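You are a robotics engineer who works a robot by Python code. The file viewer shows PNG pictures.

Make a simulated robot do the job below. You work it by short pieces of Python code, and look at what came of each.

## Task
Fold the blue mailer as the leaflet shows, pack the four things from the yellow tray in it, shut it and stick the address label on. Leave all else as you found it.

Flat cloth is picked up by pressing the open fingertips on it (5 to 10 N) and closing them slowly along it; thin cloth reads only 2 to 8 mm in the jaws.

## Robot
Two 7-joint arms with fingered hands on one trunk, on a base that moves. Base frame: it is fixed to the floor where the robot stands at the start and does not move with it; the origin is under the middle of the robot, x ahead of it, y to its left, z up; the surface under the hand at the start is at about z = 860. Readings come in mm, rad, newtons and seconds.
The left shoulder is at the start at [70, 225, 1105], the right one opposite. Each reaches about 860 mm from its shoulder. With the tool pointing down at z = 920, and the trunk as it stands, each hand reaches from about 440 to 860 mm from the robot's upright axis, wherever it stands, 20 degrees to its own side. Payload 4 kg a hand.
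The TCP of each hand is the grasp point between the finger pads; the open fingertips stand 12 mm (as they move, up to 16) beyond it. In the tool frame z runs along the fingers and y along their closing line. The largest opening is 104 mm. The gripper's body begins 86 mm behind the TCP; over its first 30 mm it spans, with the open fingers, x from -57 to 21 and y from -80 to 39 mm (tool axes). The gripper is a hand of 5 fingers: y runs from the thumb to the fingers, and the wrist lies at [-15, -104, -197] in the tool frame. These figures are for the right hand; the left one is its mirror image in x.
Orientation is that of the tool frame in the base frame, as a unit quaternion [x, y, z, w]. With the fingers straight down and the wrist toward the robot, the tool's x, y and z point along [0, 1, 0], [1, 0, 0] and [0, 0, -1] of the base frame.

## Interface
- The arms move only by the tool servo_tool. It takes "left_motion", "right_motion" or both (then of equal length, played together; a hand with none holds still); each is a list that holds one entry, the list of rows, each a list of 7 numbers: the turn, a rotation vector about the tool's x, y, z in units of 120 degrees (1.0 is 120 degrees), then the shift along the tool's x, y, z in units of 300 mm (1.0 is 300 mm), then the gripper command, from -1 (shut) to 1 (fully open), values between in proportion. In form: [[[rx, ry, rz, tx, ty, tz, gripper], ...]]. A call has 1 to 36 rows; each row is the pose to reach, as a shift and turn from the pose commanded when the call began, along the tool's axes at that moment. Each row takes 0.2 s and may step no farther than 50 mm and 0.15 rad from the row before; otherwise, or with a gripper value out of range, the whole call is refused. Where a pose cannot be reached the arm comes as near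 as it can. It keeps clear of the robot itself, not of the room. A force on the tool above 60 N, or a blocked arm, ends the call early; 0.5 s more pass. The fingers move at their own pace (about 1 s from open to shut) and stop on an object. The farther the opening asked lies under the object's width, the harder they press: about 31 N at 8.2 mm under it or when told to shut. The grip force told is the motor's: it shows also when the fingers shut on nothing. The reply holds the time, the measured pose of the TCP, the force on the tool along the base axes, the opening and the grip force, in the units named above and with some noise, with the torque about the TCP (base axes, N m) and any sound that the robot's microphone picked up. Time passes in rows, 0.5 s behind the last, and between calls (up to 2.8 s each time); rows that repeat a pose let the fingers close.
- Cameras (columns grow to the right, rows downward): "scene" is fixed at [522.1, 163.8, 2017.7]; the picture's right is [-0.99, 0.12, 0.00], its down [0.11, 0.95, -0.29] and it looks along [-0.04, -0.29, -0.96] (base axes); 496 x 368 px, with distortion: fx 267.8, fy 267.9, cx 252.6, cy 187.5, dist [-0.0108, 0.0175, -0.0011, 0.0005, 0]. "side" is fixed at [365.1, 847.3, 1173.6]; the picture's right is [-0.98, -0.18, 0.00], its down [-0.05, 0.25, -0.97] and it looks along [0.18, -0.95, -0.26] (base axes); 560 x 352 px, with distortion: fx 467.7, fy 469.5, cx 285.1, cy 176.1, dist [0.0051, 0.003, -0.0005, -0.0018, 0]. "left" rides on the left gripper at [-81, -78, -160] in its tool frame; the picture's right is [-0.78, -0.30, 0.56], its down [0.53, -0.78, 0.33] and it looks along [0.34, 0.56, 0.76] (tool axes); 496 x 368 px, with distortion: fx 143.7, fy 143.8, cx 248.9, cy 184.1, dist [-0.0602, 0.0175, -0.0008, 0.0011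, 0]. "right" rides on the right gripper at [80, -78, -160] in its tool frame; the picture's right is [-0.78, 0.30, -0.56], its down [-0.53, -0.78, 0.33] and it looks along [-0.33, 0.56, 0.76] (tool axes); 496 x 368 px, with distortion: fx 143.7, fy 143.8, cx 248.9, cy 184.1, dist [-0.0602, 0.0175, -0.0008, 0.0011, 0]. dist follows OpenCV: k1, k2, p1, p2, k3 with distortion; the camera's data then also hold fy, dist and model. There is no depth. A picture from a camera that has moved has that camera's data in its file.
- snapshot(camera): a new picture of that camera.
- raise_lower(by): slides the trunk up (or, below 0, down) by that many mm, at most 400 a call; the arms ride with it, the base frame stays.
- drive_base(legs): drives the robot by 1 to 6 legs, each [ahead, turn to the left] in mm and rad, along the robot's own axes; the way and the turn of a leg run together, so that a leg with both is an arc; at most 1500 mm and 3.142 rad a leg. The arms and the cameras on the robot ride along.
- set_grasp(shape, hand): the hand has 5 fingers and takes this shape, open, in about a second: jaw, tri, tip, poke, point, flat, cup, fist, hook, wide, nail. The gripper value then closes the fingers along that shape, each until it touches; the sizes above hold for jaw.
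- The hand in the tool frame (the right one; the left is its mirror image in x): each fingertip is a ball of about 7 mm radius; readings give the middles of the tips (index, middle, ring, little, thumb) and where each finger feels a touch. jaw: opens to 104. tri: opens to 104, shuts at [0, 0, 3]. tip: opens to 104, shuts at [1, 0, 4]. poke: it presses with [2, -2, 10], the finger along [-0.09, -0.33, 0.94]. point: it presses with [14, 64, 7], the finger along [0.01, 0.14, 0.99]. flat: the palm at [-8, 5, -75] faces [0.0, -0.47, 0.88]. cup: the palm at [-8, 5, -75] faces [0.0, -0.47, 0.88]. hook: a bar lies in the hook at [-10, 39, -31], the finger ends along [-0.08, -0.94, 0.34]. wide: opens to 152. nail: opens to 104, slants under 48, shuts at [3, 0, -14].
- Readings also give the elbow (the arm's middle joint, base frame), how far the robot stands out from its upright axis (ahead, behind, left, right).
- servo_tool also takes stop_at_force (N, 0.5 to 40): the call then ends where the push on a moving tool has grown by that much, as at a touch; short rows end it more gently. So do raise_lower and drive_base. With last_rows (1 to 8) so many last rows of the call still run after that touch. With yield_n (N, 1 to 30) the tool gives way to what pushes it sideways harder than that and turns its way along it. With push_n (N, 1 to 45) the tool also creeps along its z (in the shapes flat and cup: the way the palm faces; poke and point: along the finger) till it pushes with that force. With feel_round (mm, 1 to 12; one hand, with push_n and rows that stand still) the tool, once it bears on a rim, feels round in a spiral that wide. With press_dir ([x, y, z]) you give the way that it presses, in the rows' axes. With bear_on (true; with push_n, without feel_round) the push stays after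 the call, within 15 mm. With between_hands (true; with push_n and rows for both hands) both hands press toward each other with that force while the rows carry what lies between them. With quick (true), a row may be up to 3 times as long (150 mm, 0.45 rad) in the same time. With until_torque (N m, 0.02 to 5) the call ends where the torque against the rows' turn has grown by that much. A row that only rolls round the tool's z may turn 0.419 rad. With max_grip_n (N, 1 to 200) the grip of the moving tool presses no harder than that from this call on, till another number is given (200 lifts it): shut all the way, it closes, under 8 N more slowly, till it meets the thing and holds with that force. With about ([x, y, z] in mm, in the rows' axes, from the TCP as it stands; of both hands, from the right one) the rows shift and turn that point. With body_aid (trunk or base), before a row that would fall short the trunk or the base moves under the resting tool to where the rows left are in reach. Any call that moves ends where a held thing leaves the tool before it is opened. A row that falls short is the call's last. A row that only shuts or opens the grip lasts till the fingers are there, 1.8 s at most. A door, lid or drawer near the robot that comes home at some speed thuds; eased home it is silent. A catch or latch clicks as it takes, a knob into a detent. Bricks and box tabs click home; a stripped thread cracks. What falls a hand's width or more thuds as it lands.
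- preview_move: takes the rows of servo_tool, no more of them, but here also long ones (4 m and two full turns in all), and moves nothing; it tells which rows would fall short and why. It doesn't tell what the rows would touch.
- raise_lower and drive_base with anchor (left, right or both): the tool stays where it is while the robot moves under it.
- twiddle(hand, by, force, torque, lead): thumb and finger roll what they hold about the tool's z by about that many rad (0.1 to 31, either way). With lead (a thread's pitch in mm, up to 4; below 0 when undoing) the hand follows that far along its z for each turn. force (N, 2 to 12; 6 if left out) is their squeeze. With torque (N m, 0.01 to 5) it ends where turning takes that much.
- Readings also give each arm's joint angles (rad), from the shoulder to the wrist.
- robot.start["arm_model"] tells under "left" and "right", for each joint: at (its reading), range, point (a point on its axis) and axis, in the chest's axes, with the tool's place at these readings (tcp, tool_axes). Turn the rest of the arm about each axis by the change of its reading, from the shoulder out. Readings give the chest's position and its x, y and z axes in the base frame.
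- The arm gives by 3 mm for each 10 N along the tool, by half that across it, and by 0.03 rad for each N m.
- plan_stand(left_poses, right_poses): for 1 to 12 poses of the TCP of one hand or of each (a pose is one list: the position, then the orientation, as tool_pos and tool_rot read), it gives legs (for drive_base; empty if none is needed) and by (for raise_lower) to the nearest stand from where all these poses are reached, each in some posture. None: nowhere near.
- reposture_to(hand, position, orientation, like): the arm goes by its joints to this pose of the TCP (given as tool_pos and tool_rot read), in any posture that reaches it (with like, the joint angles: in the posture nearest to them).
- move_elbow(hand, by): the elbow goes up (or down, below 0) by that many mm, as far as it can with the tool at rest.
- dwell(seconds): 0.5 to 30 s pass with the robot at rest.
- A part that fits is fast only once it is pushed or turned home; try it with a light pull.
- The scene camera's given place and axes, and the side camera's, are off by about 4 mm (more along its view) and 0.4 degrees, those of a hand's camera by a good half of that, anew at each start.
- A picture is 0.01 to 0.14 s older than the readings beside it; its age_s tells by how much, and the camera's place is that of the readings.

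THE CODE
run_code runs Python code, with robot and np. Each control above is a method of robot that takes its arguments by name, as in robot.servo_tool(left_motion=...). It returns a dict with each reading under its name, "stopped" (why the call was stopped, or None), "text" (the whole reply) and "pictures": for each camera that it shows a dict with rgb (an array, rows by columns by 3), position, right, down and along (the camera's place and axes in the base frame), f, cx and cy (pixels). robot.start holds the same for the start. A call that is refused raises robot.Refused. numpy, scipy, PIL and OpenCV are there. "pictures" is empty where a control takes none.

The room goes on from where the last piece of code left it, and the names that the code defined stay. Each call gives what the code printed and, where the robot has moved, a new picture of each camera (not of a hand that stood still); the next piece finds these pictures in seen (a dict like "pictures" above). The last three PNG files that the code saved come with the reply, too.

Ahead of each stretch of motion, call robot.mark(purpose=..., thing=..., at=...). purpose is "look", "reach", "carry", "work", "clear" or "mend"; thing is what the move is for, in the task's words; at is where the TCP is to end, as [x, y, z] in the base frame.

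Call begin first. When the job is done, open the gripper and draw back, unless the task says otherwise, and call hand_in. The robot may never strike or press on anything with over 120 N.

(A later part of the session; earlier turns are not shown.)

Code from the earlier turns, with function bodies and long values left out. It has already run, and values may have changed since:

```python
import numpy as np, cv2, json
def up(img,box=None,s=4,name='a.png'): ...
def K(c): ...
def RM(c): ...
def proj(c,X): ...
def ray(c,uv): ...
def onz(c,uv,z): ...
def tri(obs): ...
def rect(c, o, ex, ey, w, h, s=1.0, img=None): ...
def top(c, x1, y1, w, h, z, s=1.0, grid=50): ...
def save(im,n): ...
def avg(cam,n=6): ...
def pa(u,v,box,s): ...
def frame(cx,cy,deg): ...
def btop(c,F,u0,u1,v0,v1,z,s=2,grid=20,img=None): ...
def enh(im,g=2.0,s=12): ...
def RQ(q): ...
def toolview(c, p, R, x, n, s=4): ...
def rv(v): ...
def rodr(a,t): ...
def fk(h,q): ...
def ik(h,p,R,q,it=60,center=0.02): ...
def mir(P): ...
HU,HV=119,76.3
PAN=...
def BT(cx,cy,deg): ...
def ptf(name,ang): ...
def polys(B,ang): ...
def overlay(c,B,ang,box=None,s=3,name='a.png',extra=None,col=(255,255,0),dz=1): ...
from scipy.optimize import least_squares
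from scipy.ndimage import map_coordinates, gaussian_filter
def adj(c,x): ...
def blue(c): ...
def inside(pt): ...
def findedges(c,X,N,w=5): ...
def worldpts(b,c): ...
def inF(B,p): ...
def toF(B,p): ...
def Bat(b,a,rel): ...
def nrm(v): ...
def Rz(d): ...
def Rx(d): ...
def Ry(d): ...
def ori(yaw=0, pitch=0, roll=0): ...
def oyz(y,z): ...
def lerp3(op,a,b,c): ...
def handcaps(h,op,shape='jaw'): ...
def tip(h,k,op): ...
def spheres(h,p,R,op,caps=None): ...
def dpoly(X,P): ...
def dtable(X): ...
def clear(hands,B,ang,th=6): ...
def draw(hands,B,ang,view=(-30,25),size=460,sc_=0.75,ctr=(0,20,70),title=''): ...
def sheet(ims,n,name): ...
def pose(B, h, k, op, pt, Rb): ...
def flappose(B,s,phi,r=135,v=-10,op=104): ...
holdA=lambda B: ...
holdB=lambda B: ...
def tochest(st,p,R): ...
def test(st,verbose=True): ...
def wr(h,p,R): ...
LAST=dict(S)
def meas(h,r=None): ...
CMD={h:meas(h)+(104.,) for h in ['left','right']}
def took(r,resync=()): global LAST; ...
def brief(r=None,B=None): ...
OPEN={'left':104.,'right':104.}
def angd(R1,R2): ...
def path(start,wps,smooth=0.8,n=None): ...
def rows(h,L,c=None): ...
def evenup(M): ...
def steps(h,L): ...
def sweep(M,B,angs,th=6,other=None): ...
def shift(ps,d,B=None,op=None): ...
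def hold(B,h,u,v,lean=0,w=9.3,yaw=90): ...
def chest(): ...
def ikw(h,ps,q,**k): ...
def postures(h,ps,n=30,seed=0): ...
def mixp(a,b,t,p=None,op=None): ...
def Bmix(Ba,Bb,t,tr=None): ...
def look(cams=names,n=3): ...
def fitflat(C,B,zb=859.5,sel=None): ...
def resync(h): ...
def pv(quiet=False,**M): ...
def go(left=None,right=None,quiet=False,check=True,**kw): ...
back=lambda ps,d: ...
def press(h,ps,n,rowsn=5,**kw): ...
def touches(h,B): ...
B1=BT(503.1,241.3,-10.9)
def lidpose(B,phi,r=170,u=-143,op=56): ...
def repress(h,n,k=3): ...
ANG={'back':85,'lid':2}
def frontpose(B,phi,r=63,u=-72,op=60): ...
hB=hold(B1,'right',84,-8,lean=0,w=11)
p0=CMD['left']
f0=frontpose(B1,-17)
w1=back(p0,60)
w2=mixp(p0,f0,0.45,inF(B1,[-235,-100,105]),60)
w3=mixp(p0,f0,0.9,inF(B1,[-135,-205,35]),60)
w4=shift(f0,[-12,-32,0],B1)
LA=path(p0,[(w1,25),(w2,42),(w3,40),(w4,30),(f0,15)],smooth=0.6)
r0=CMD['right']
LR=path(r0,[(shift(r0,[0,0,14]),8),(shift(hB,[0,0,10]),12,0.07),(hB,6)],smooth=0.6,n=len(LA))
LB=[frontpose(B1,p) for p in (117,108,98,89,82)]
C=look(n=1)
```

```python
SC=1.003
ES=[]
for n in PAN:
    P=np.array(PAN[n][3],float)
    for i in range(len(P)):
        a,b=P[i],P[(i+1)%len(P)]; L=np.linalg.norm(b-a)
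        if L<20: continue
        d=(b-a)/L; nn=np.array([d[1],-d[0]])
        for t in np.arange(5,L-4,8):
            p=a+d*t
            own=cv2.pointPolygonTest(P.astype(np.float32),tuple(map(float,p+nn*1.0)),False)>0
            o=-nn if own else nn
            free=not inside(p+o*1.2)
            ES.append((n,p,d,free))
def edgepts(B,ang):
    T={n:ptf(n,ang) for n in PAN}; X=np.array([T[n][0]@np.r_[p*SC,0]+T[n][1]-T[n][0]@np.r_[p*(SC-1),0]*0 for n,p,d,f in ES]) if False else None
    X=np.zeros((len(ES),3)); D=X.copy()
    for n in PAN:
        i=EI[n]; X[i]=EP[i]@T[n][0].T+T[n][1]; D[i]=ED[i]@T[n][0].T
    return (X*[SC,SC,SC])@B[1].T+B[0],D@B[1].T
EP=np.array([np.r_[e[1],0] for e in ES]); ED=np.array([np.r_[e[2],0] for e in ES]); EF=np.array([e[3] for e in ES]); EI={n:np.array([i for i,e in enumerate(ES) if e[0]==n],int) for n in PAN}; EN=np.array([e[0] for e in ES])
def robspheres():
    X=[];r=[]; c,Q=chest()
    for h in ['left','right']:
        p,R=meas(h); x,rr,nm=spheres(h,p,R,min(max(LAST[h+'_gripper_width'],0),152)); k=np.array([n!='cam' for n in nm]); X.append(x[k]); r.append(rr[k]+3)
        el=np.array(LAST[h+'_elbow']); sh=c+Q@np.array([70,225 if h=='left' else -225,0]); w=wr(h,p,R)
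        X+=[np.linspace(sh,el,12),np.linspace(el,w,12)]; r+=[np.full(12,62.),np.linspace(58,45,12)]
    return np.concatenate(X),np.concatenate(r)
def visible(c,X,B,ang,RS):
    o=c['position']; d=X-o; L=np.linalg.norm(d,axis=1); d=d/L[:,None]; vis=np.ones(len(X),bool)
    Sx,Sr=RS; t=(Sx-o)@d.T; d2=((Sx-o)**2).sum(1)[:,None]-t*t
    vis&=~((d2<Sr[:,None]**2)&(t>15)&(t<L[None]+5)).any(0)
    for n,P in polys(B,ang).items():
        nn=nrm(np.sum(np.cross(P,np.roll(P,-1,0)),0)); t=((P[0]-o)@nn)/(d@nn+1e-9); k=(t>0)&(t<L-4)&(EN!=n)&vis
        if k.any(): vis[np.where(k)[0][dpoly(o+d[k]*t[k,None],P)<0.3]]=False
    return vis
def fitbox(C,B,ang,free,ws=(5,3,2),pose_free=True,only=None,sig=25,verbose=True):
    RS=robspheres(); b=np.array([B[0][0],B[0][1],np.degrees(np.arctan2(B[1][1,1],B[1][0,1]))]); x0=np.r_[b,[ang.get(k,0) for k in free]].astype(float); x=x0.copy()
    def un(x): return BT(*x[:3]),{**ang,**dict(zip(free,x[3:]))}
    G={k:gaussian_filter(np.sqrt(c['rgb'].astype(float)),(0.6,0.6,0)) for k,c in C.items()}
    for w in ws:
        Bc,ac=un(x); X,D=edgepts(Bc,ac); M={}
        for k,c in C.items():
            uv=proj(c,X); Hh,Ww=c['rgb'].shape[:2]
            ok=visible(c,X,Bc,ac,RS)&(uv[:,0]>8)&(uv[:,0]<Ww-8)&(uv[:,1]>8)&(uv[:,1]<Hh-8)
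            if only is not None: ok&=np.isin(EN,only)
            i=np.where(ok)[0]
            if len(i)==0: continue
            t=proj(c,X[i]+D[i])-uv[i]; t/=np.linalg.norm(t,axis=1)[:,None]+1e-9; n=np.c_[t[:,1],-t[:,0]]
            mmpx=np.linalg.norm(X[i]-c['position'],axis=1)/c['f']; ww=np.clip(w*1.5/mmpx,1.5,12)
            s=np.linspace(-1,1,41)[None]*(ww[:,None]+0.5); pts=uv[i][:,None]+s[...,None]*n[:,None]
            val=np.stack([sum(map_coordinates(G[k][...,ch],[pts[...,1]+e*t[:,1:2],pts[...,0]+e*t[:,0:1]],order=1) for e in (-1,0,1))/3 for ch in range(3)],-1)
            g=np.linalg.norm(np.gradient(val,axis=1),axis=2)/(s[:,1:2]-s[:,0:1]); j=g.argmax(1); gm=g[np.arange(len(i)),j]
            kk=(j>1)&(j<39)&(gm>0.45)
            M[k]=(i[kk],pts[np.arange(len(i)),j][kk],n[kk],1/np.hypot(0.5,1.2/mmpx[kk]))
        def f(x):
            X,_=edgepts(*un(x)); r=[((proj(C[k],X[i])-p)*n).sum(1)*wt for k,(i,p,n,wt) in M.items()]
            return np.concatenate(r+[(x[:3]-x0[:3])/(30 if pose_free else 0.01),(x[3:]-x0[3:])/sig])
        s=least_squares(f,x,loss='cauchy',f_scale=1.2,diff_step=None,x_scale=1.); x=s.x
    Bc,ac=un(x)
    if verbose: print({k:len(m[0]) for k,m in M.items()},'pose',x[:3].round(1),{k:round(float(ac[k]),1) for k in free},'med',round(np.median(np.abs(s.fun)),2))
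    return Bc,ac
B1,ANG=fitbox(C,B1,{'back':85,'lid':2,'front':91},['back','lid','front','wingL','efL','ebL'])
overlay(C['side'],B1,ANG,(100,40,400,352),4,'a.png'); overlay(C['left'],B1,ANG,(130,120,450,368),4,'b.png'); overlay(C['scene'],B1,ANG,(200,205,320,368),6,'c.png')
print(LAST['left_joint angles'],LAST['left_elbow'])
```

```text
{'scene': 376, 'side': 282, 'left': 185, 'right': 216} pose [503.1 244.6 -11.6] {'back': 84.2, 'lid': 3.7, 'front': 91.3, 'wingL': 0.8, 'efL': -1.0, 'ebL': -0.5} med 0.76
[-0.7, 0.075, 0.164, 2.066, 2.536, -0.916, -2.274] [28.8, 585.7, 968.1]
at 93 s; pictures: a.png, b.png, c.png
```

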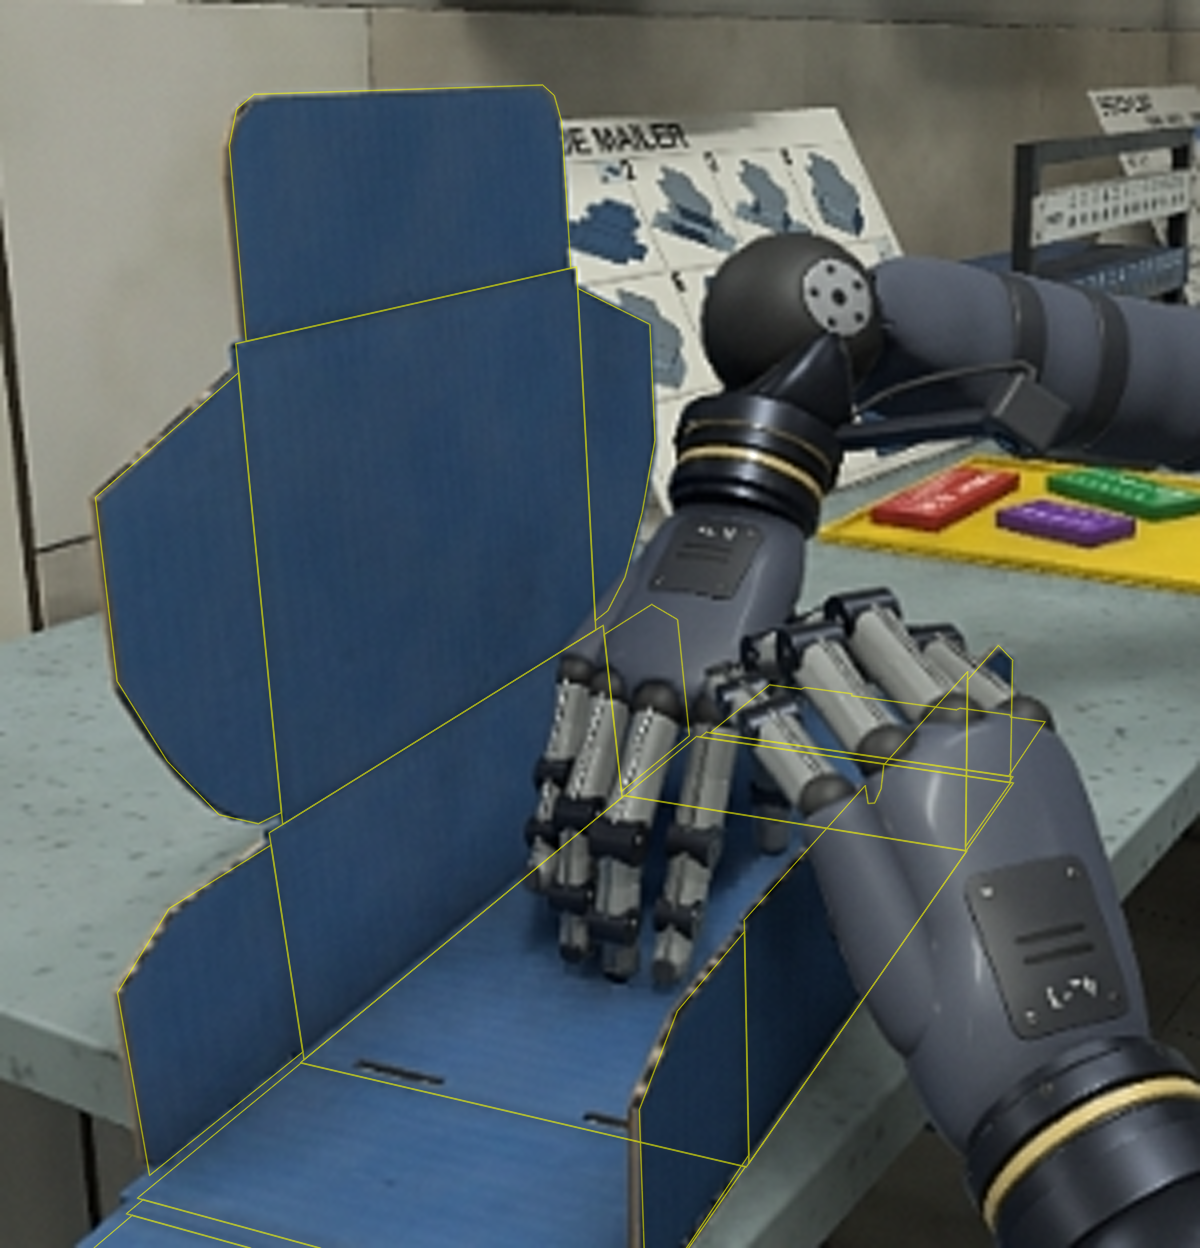

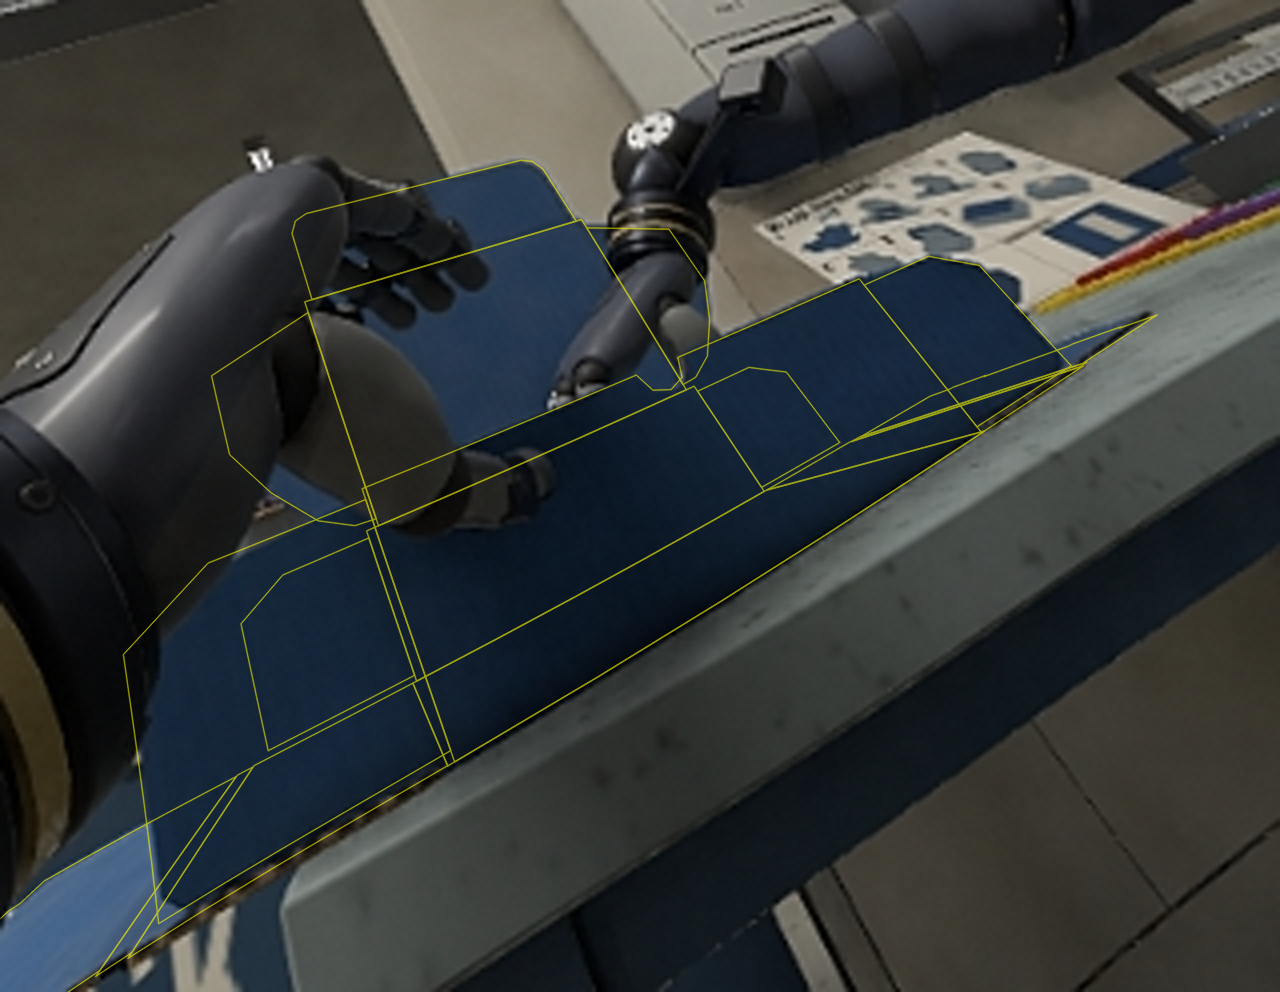

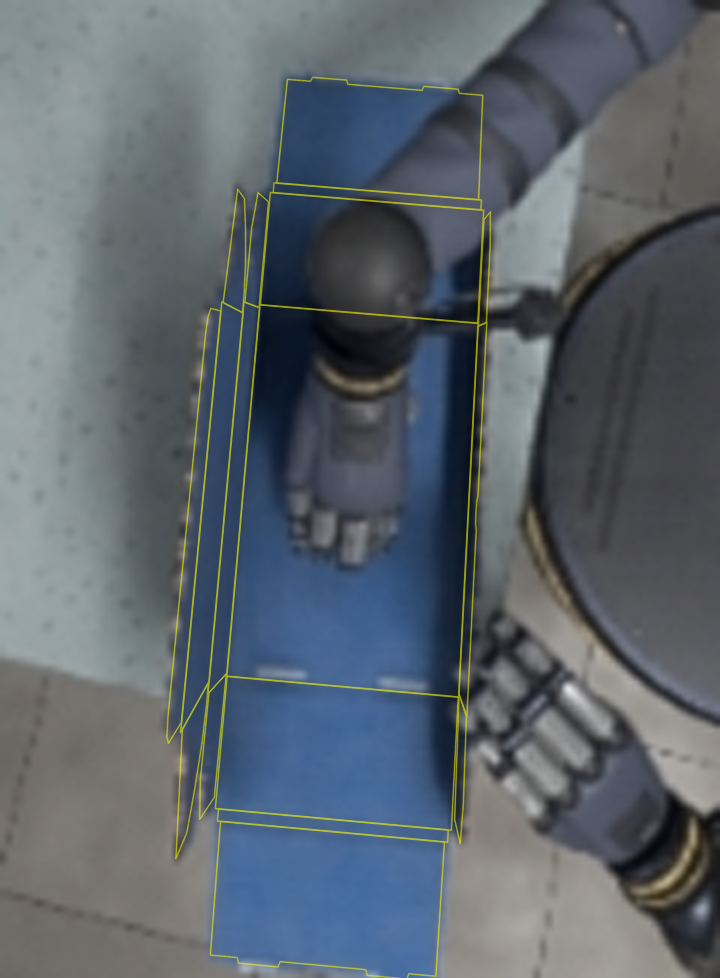

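```python
ANG={'back':84.2,'lid':3.7,'front':91.3}
def earpose(B,s,thf,thb,ang,r=52,w=50,tilt=40,rb=None,off=7.5):
    h='left' if s<0 else 'right'; rb=rb or r
    vf=-HV-w/np.tan(np.radians(ang['front'])); vb=HV+w/np.tan(np.radians(ang['back']))
    a,b=np.radians([thf,thb])
    T=np.array([s*(117+r*np.cos(a)+off*np.sin(a)),vf+r*np.sin(a)-off*np.cos(a),w])
    I=np.array([s*(117+rb*np.cos(b)+off*np.sin(b)),vb-rb*np.sin(b)+off*np.cos(b),w])
    return fork(B,h,T,I,tilt)
def fork(B,h,T,I,tilt):
    s=-1 if h=='left' else 1
    T=np.array(T,float); I=np.array(I,float); d=I-T; op=min(np.linalg.norm(d)-14,152); y=nrm(d); zh=np.array([y[1],-y[0],0])*(-s)
    Rb=oyz(y,zh*np.cos(np.radians(tilt))+np.array([0,0,-np.sin(np.radians(tilt))]))
    m=(tip(h,'t',op)+tip(h,'i',op))/2
    return pose(B,h,m,op,(T+I)/2,Rb)
def pushed(H,B,ang,panel,lo=0,hi=150,step=1.):
    a=lo
    X=[spheres(h,*p) for h,p in H.items()]
    while a<hi:
        P=polys(B,{**ang,panel:a})[panel]
        if all((dpoly(x,P)-r-0.5).min()>0 for x,r,n in X): break
        a+=step
    return a
def earseq(B,s,ang,tilt=40):
    h='left' if s<0 else 'right'; vb=HV+50/np.tan(np.radians(ang['back']))
    L=[fork(B,h,[s*205,-90,50],[s*240,72,50],tilt),fork(B,h,[s*178,-86,50],[s*213,76,50],tilt),fork(B,h,[s*172,-68,50],[s*205,vb+13,50],tilt),fork(B,h,[s*170,-70,50],[s*176,vb+14,50],tilt)]
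    return L,[earpose(B,s,max(t,14),t,ang,tilt=tilt) for t in (4,16,30,45,60,75,90,103,115,123,127)]
E1,E2=earseq(B1,-1,ANG)
a={'efL':0,'ebL':0}; RH={'right':meas('right')+(100.,)}
for ps in E1+E2:
    for k in a: a[k]=pushed({'left':ps},B1,ANG,k,a[k])
    print(round(ps[2]),a,[c for c in clear({'left':ps,**RH},B1,{**ANG,**a},8) if c[0]!='r'])
p0=CMD['left']; e0=shift(E1[0],[0,0,0],op=104)
LA=path(p0,[(shift(p0,[-35,-25,5],B1,op=75),25),(mixp(p0,e0,0.6,inF(B1,[-228,-85,85]),95),35),(e0,30)])
sweep({'left':LA},B1,ANG,8)
pv(left=LA+E1+E2); postures('left',E1[2])
sheet([draw({'left':x,**RH},B1,{**ANG,**aa},v,ctr=(-100,0,80)) for x,aa in ((E1[3],{'efL':14}),(E2[-1],a)) for v in ((25,25),(0,5),(0,89))],3,'a.png')
```

```text
152 {'efL': 0, 'ebL': 0} []
152 {'efL': 4.0, 'ebL': 0} ['l.t1-efL -0']
152 {'efL': 20.0, 'ebL': 0} ['l.t1-efL 0']
151 {'efL': 22.0, 'ebL': 11.0} ['l.t1-efL 0', 'l.i1-ebL -0']
141 {'efL': 22.0, 'ebL': 19.0} ['l.t1-efL 1', 'l.i1-ebL 0']
128 {'efL': 22.0, 'ebL': 24.0} ['l.t1-efL 1', 'l.i1-ebL 0']
104 {'efL': 29.0, 'ebL': 32.0} ['l.t2-efL -0', 'l.i2-ebL 0']
80 {'efL': 44.0, 'ebL': 47.0} ['l.t2-efL 0', 'l.i2-ebL -0']
60 {'efL': 59.0, 'ebL': 63.0} ['l.t2-efL 0', 'l.i2-ebL 0']
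46 {'efL': 73.0, 'ebL': 78.0} ['l.t2-efL -0', 'l.i2-ebL -0']
39 {'efL': 88.0, 'ebL': 93.0} ['l.t2-efL -0', 'l.i2-ebL -0']
38 {'efL': 102.0, 'ebL': 106.0} ['l.t2-efL 0', 'l.i2-ebL -0']
42 {'efL': 114.0, 'ebL': 118.0} ['l.t2-efL 0', 'l.i2-ebL -0']
47 {'efL': 122.0, 'ebL': 126.0} ['l.t2-efL -0', 'l.i2-ebL -0']
50 {'efL': 126.0, 'ebL': 130.0} ['l.t2-efL -0', 'l.i2-ebL -0']
13 ['l.t2-efL 8']
14 ['l.t2-efL 4']
15 ['l.t2-efL 6']
31 rows; ['every row is in reach']
[-0.72  1.34  0.02  2.13 -0.17 -0.19  2.37] margin 0.39 elbow [ 289.  798. 1165.]
[-0.67  1.11  0.12  2.13 -2.38  0.27 -1.85] margin 0.39 elbow [ 242.  790. 1108.]
[-0.17 -0.    0.66  2.13  0.95 -1.37  0.19] margin 0.39 elbow [166. 513. 906.]
[-0.65  1.03  0.15  2.13  0.9  -0.34  1.1 ] margin 0.39 elbow [ 227.  783. 1089.]
[-0.71  1.44 -0.05  2.13  2.55  0.23 -0.29] margin 0.31 elbow [ 310.  795. 1189.]
[-0.39  0.35  0.44  2.13 -2.07  0.99 -2.7 ] margin 0.30 elbow [153. 638. 943.]
[ 1.55 -0.1   2.39  2.13 -0.58 -1.85 -1.62] margin 0.16 elbow [ 495.  344. 1213.]
[1.64 0.01 2.49 2.13 2.45 1.76 1.39] margin 0.07 elbow [ 509.  377. 1243.]
[ 0.26 -0.36  1.09  2.13 -2.49  1.79  2.93] margin 0.05 elbow [243. 363. 931.]
[-0.66  1.5  -0.14  2.13 -0.73 -0.26  3.  ] margin 0.00 elbow [ 322.  792. 1201.]
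at 96 s; pictures: scene, side, a.png
```

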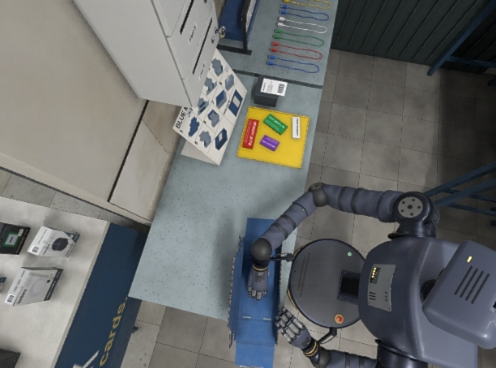

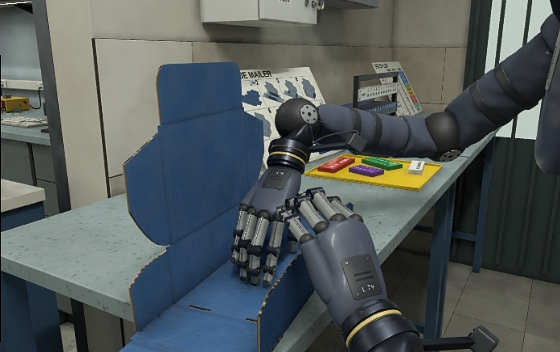

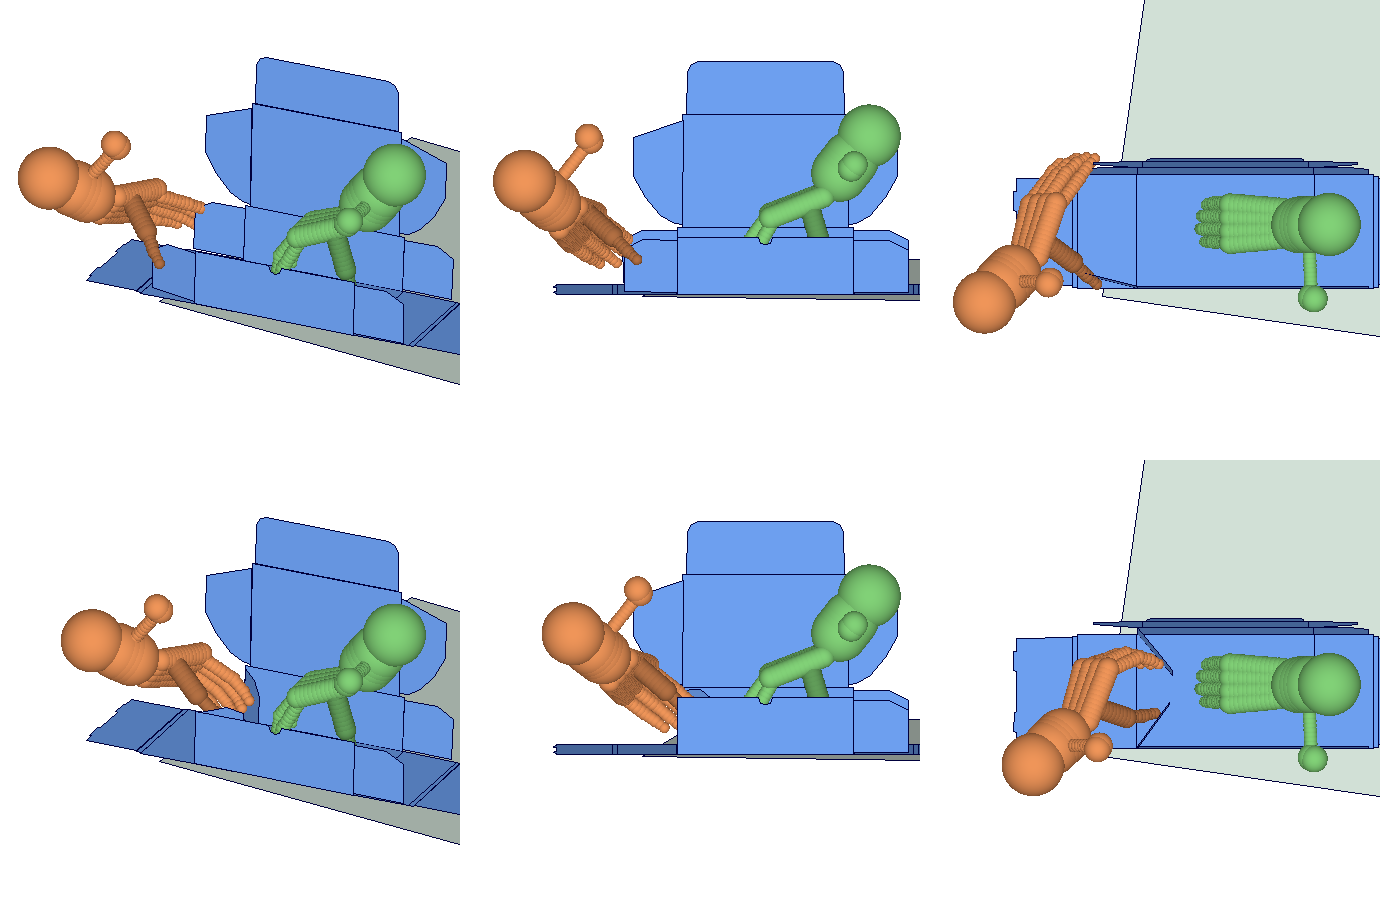

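```python
e0=shift(E1[0],[-12,0,0],B1,op=104)
LA=path(p0,[(shift(p0,[-35,-28,5],B1,op=75),25),(mixp(p0,e0,0.6,inF(B1,[-240,-85,85]),95),35),(e0,30)])
sweep({'left':LA},B1,ANG,8)
robot.mark(purpose='reach',thing='blue mailer',at=e0[0].round().tolist())
go(left=LA,quiet=True)
r=took(robot.set_grasp(shape='wide',hand='left')); OPEN['left']=152.; CMD['left']=(CMD['left'][0],CMD['left'][1],152.); brief(); print(r['left_fingertips']); touches('left',B1)
```

```text
t 102.0 stopped: None
  left pos [541.7 467.6 899.1] err [ 0.3 -0.2  0. ] 0.5deg F [-0.1, -1.1, 0.6] T [-0.04, -0.01, -0.01] w 150.4 gf 0.0 q [-1.12  1.26  0.41  2.09  2.6   0.05 -0.45]
  right pos [490.3 217.7 871.9] err [ 1.5 -0.6  5.2] 1.0deg F [0.9, -1.5, 17.6] T [0.3, -0.13, -0.07] w 93.6 gf 0.1 q [ 0.81  0.22 -1.08  1.54  1.24 -1.25 -0.74]
  > right_still pressing with: 17
  > right_touch: [-, [-8.5, 61.9, 11.6], -, -, [2.0, -64.9, 8.4]]
[[-6.1, 82.2, -14.1], [10.7, 80.0, -11.1], [26.8, 81.2, -14.3], [44.5, 75.8, -34.5], [-0.4, -83.0, -13.5]]
left tips in box: [[-250.5, 71.8, 53.4], [-258.3, 67.9, 38.6], [-271.1, 66.4, 28.3], [-296.2, 55.4, 27.6], [-218.2, -90.2, 47.5]]
at 102 s; pictures: scene, left, side
```

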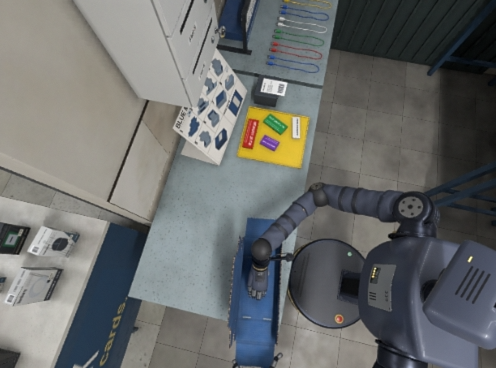

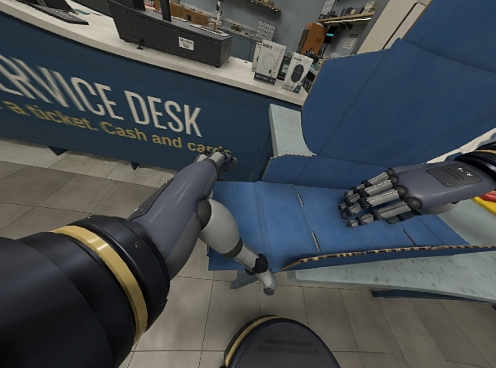

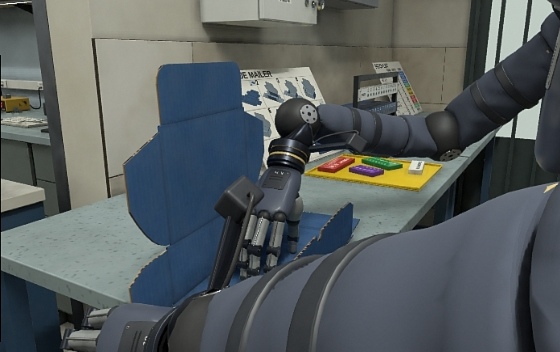

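```python
def setop(L,op): return [(p,R,op) for p,R,o in L]
LA=setop(path(CMD['left'],[(E1[1],14),(E1[2],10),(E1[3],10)],smooth=0.5),152.)
robot.mark(purpose='work',thing='blue mailer',at=E2[-1][0].round().tolist())
pv(left=LA+E2)
r=go(left=LA); touches('left',B1)
C=look(n=1)
overlay(C['left'],B1,{**ANG,'efL':22,'ebL':10},(130,100,400,330),4,'a.png'); overlay(C['right'],B1,{**ANG,'efL':22,'ebL':10},(170,20,400,220),5,'b.png')
```

```text
19 rows; ['every row is in reach']
t 106.4 stopped: None
  left pos [548.8 403.5 898.4] err [-0.1  0.1 -0.7] 0.3deg F [0.2, 0.8, 0.5] T [-0.03, 0.01, -0.07] w 151.6 gf 0.1 q [-0.41  1.44 -0.3   2.06  2.49  0.04 -0.29]
  right pos [490.3 217.6 871.9] err [ 1.5 -0.7  5.2] 1.1deg F [1.0, -2.9, 17.0] T [0.33, -0.16, -0.06] w 93.7 gf 0.0 q [ 0.82  0.22 -1.08  1.54  1.24 -1.25 -0.74]
  > left_touch: [-, -, -, -, [-4.1, -56.9, -23.8]]
  > right_still pressing with: 17
  > right_touch: [-, [-7.9, 61.6, 11.6], -, -, [3.3, -63.9, 8.4]]
  > left joints allow a turn about the tool's z of: [3.316, 0.0]
left touch in box: [None, None, None, None, [-178.3, -44.6, 56.9]]
left tips in box: [[-175.4, 95.3, 53.1], [-185.1, 94.7, 37.7], [-198.2, 94.4, 28.0], [-226.2, 88.6, 27.1], [-173.0, -71.8, 49.6]]
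at 109 s; pictures: scene, left, side, a.png, b.png
```

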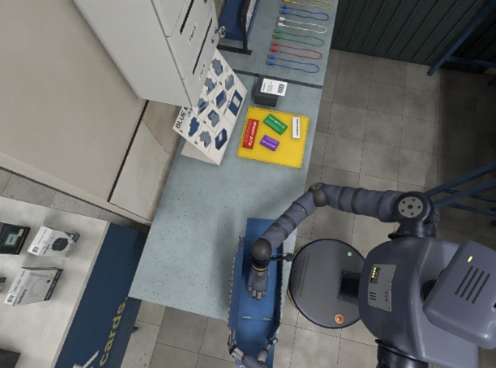

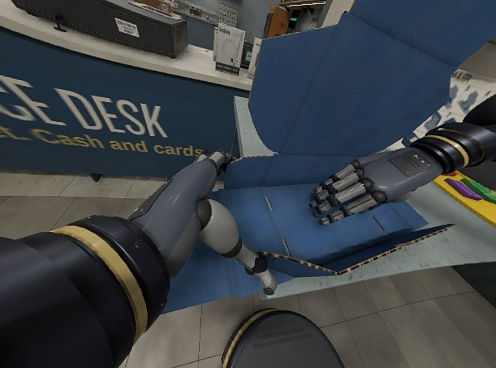

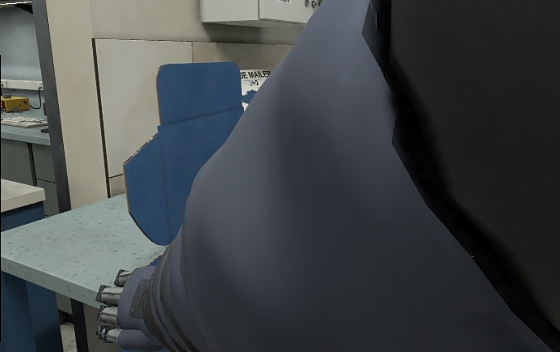

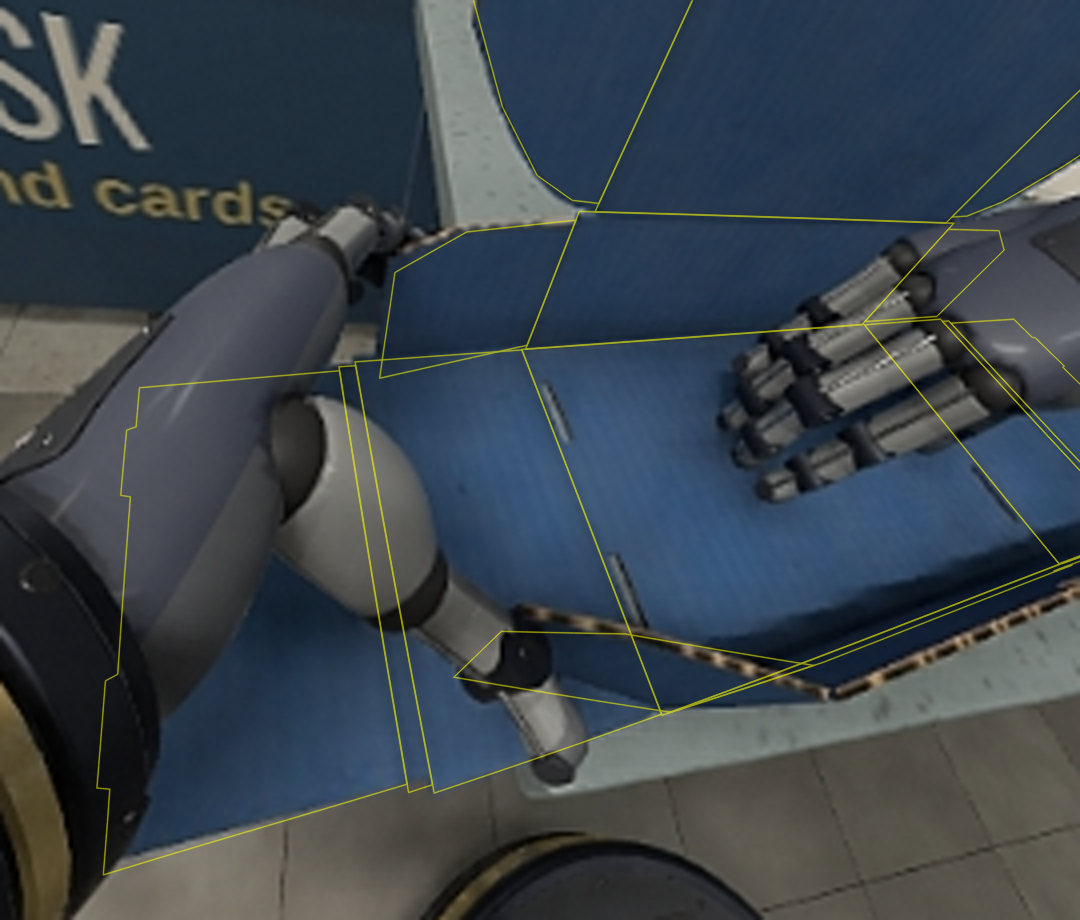

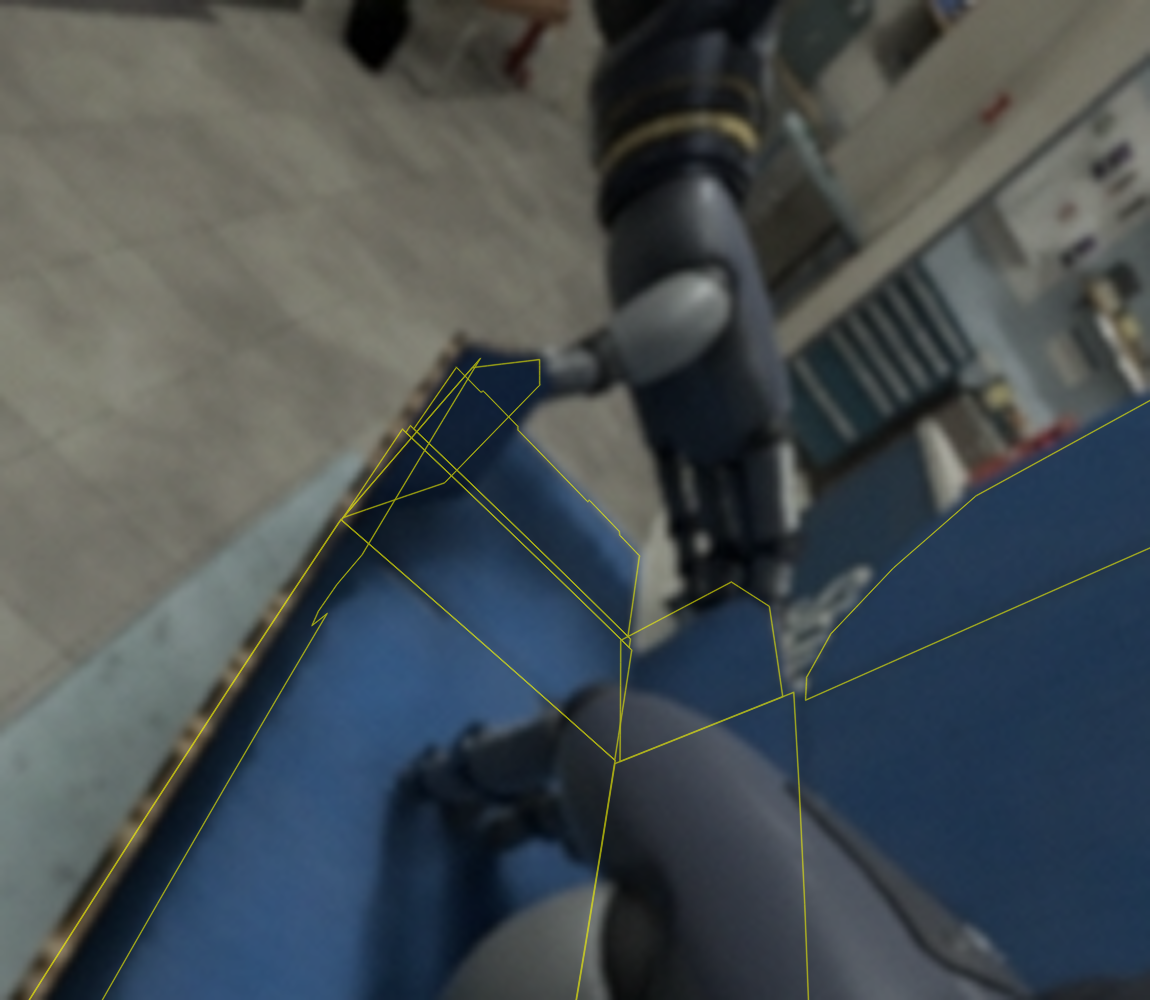

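```python
def earrows(B,s,ang,top=127):
    h='left' if s<0 else 'right'; L=[]
    for t in (4,13,21,29,37,45,54,64,75):
        L.append(earpose(B,s,max(t,16),t,ang))
    opc=L[-1][2]-4
    vf=-HV-50/np.tan(np.radians(ang['front'])); vb=HV+50/np.tan(np.radians(ang['back'])); half=(vb-vf)/2-(opc+14)/2
    for t in (85,95,104,112,119,124,top,top):
        a=np.radians(t); r=(half+7.5*np.cos(a))/np.sin(a); p=earpose(B,s,t,t-2.5,ang,r=r); L.append((p[0],p[1],opc))
    return L
E2=earrows(B1,-1,ANG); print([round(p[2]) for p in E2],steps('left',E2))
r=go(left=E2); touches('left',B1)
C=look(['left','right'],n=1)
overlay(C['left'],B1,{**ANG,'efL':127,'ebL':127},(130,100,400,330),4,'a.png'); overlay(C['right'],B1,{**ANG,'efL':127,'ebL':127},(170,20,400,220),5,'b.png')
```

```text
[139, 131, 119, 105, 92, 80, 67, 56, 46, 42, 42, 42, 42, 42, 42, 42, 42] (np.float64(8.794075608198762), np.float64(0.038576538080084925))
t 115.3 stopped: None
  left pos [526.9 343.3 910.7] err [2.2 7.2 1. ] 0.8deg F [1.3, 14.6, 5.0] T [0.01, 0.17, -0.5] w 130.2 gf 5.0 q [ 0.48  1.42 -1.21  2.18  2.89  0.28 -0.65]
  right pos [489.2 215.5 873.3] err [ 0.4 -2.8  6.6] 1.6deg F [-1.7, -8.2, 18.3] T [0.69, -0.26, -0.09] w 91.1 gf 0.0 q [ 0.81  0.22 -1.07  1.55  1.25 -1.25 -0.75]
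  > left_touch: [[-6.4, 67.7, -3.9], [10.3, 65.3, -1.3], -, [43.7, 38.8, -45.7], [-0.4, -71.1, -3.7]]
  > right_still pressing with: 17
  > right_touch: [-, [-6.9, 56.7, 11.8], -, -, [3.8, -61.1, 8.1]]
  > left joints allow a turn about the tool's z of: [0.0, 0.0]
left touch in box: [[-102.2, 71.2, 58.1], [-111.0, 68.6, 43.7], None, [-165.6, 40.5, 47.1], [-101.9, -67.6, 53.4]]
left tips in box: [[-104.7, 76.1, 58.7], [-112.7, 73.3, 44.7], [-125.1, 71.0, 32.6], [-148.5, 64.2, 31.5], [-105.6, -70.2, 52.9]]
at 117 s; pictures: scene, left, side, a.png, b.png
```

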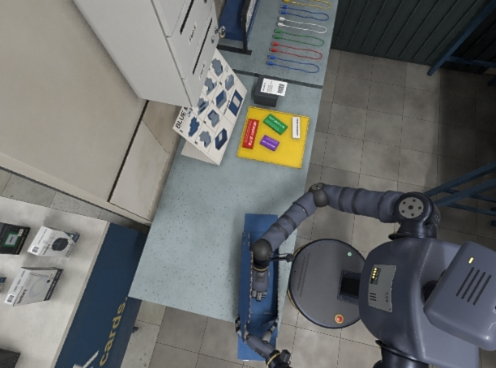

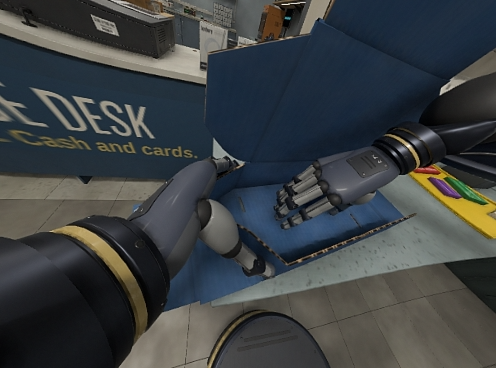

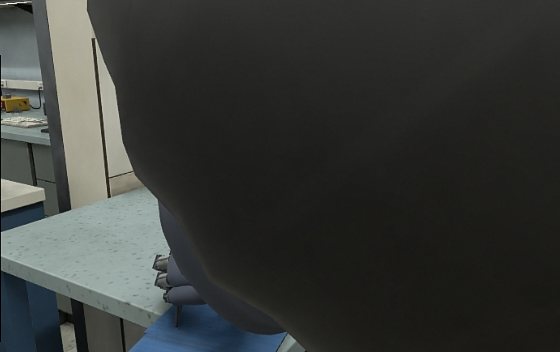

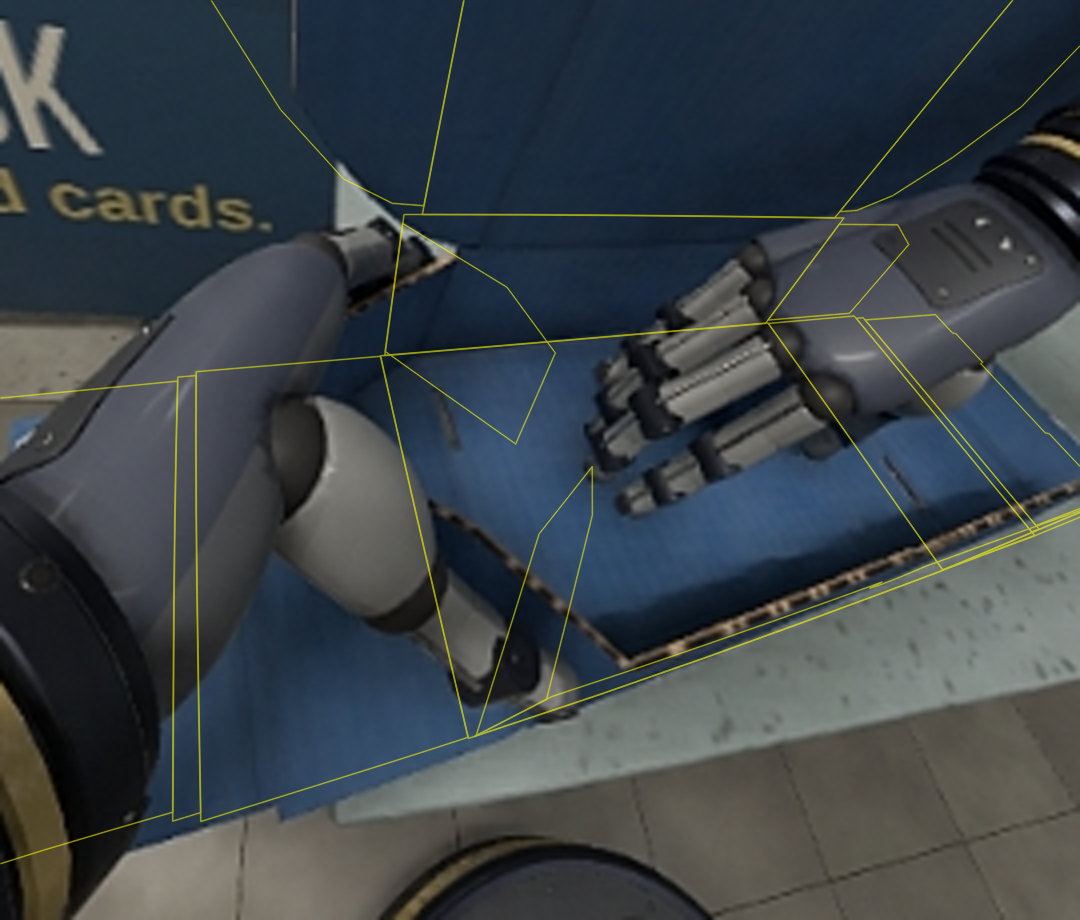

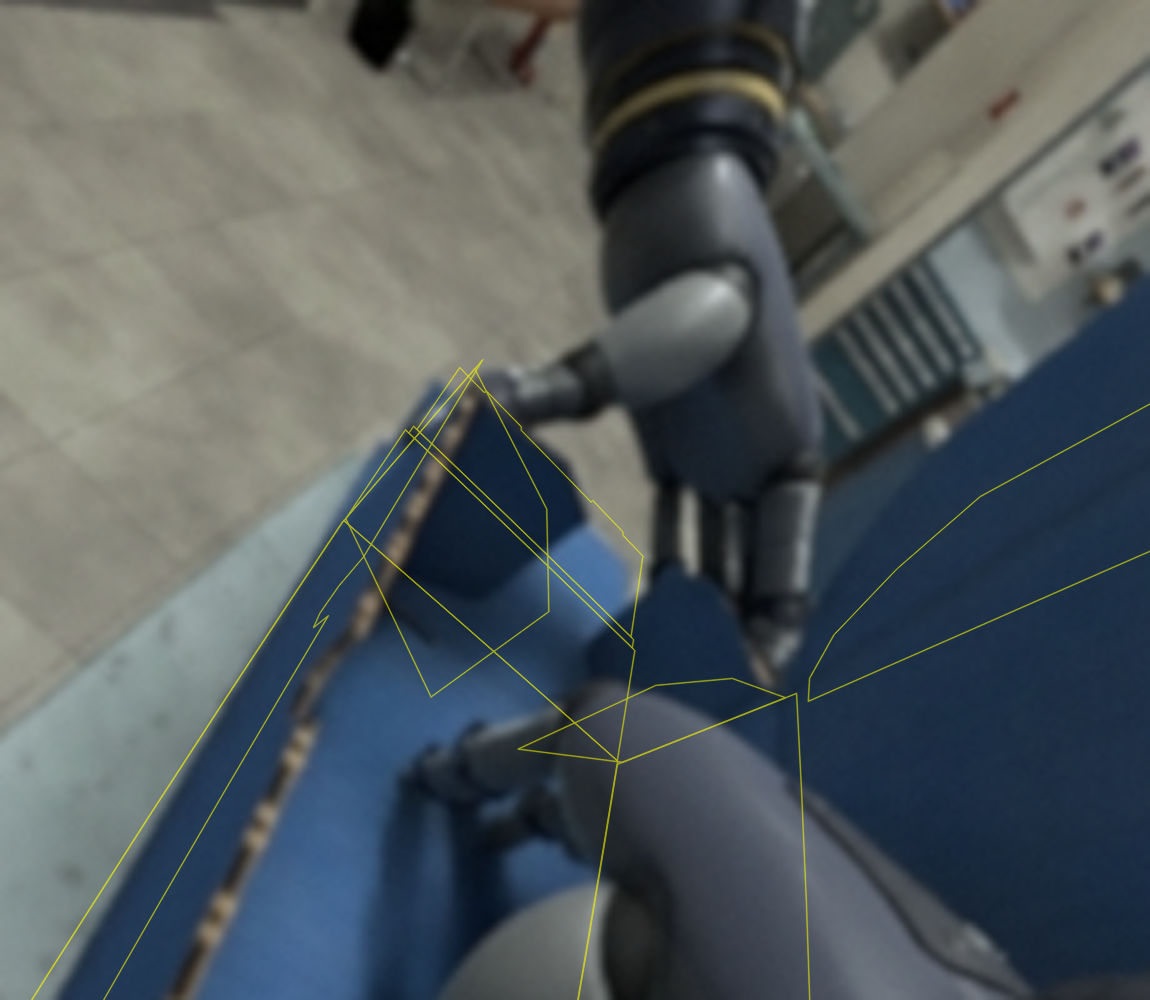

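```python
p0=CMD['left']
LA=path(p0,[(shift(p0,[-25,0,0],B1,op=152.),9),(shift(p0,[-95,0,15],B1,op=152.),20)],smooth=0.5)
robot.mark(purpose='mend',thing='blue mailer',at=LA[-1][0].round().tolist())
r=go(left=LA)
C=look(n=1)
Bn=BT(*(inF(B1,[10,-2,0])[:2]),-11.6)
Bn,an=fitbox(C,Bn,{**ANG,'efL':25,'ebL':15},['back','lid','front','efL','ebL'],ws=(12,8,5,3,2))
overlay(C['left'],Bn,an,(130,100,450,330),4,'a.png'); overlay(C['right'],Bn,an,(0,20,400,368),3,'b.png'); overlay(C['scene'],Bn,an,(200,205,320,368),6,'c.png')
```

```text
t 120.8 stopped: None
  left pos [544.6 429.9 923.5] err [ 0.8  0.7 -1.2] 0.1deg F [0.0, 0.1, -0.7] T [0.0, -0.04, -0.01] w 151.7 gf 0.0 q [ 0.21  1.66 -1.01  2.1   1.47  0.18  0.85]
  right pos [489.1 219.4 873. ] err [0.3 1.1 6.3] 1.2deg F [0.1, 0.6, 16.9] T [0.36, -0.13, 0.05] w 91.1 gf 0.1 q [ 0.81  0.21 -1.08  1.54  1.25 -1.25 -0.74]
  > right_still pressing with: 17
  > right_touch: [-, [-8.1, 61.2, 12.0], -, -, [4.1, -63.0, 7.8]]
  > left joints allow a turn about the tool's z of: [0.0, 0.0]
{'scene': 372, 'side': 12, 'left': 306, 'right': 196} pose [501.  220.   -9.1] {'back': 94.3, 'lid': -15.7, 'front': 91.8, 'efL': -346.7, 'ebL': -1147.8} med 0.81
at 123 s; pictures: scene, left, side, a.png, b.png, c.png
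```

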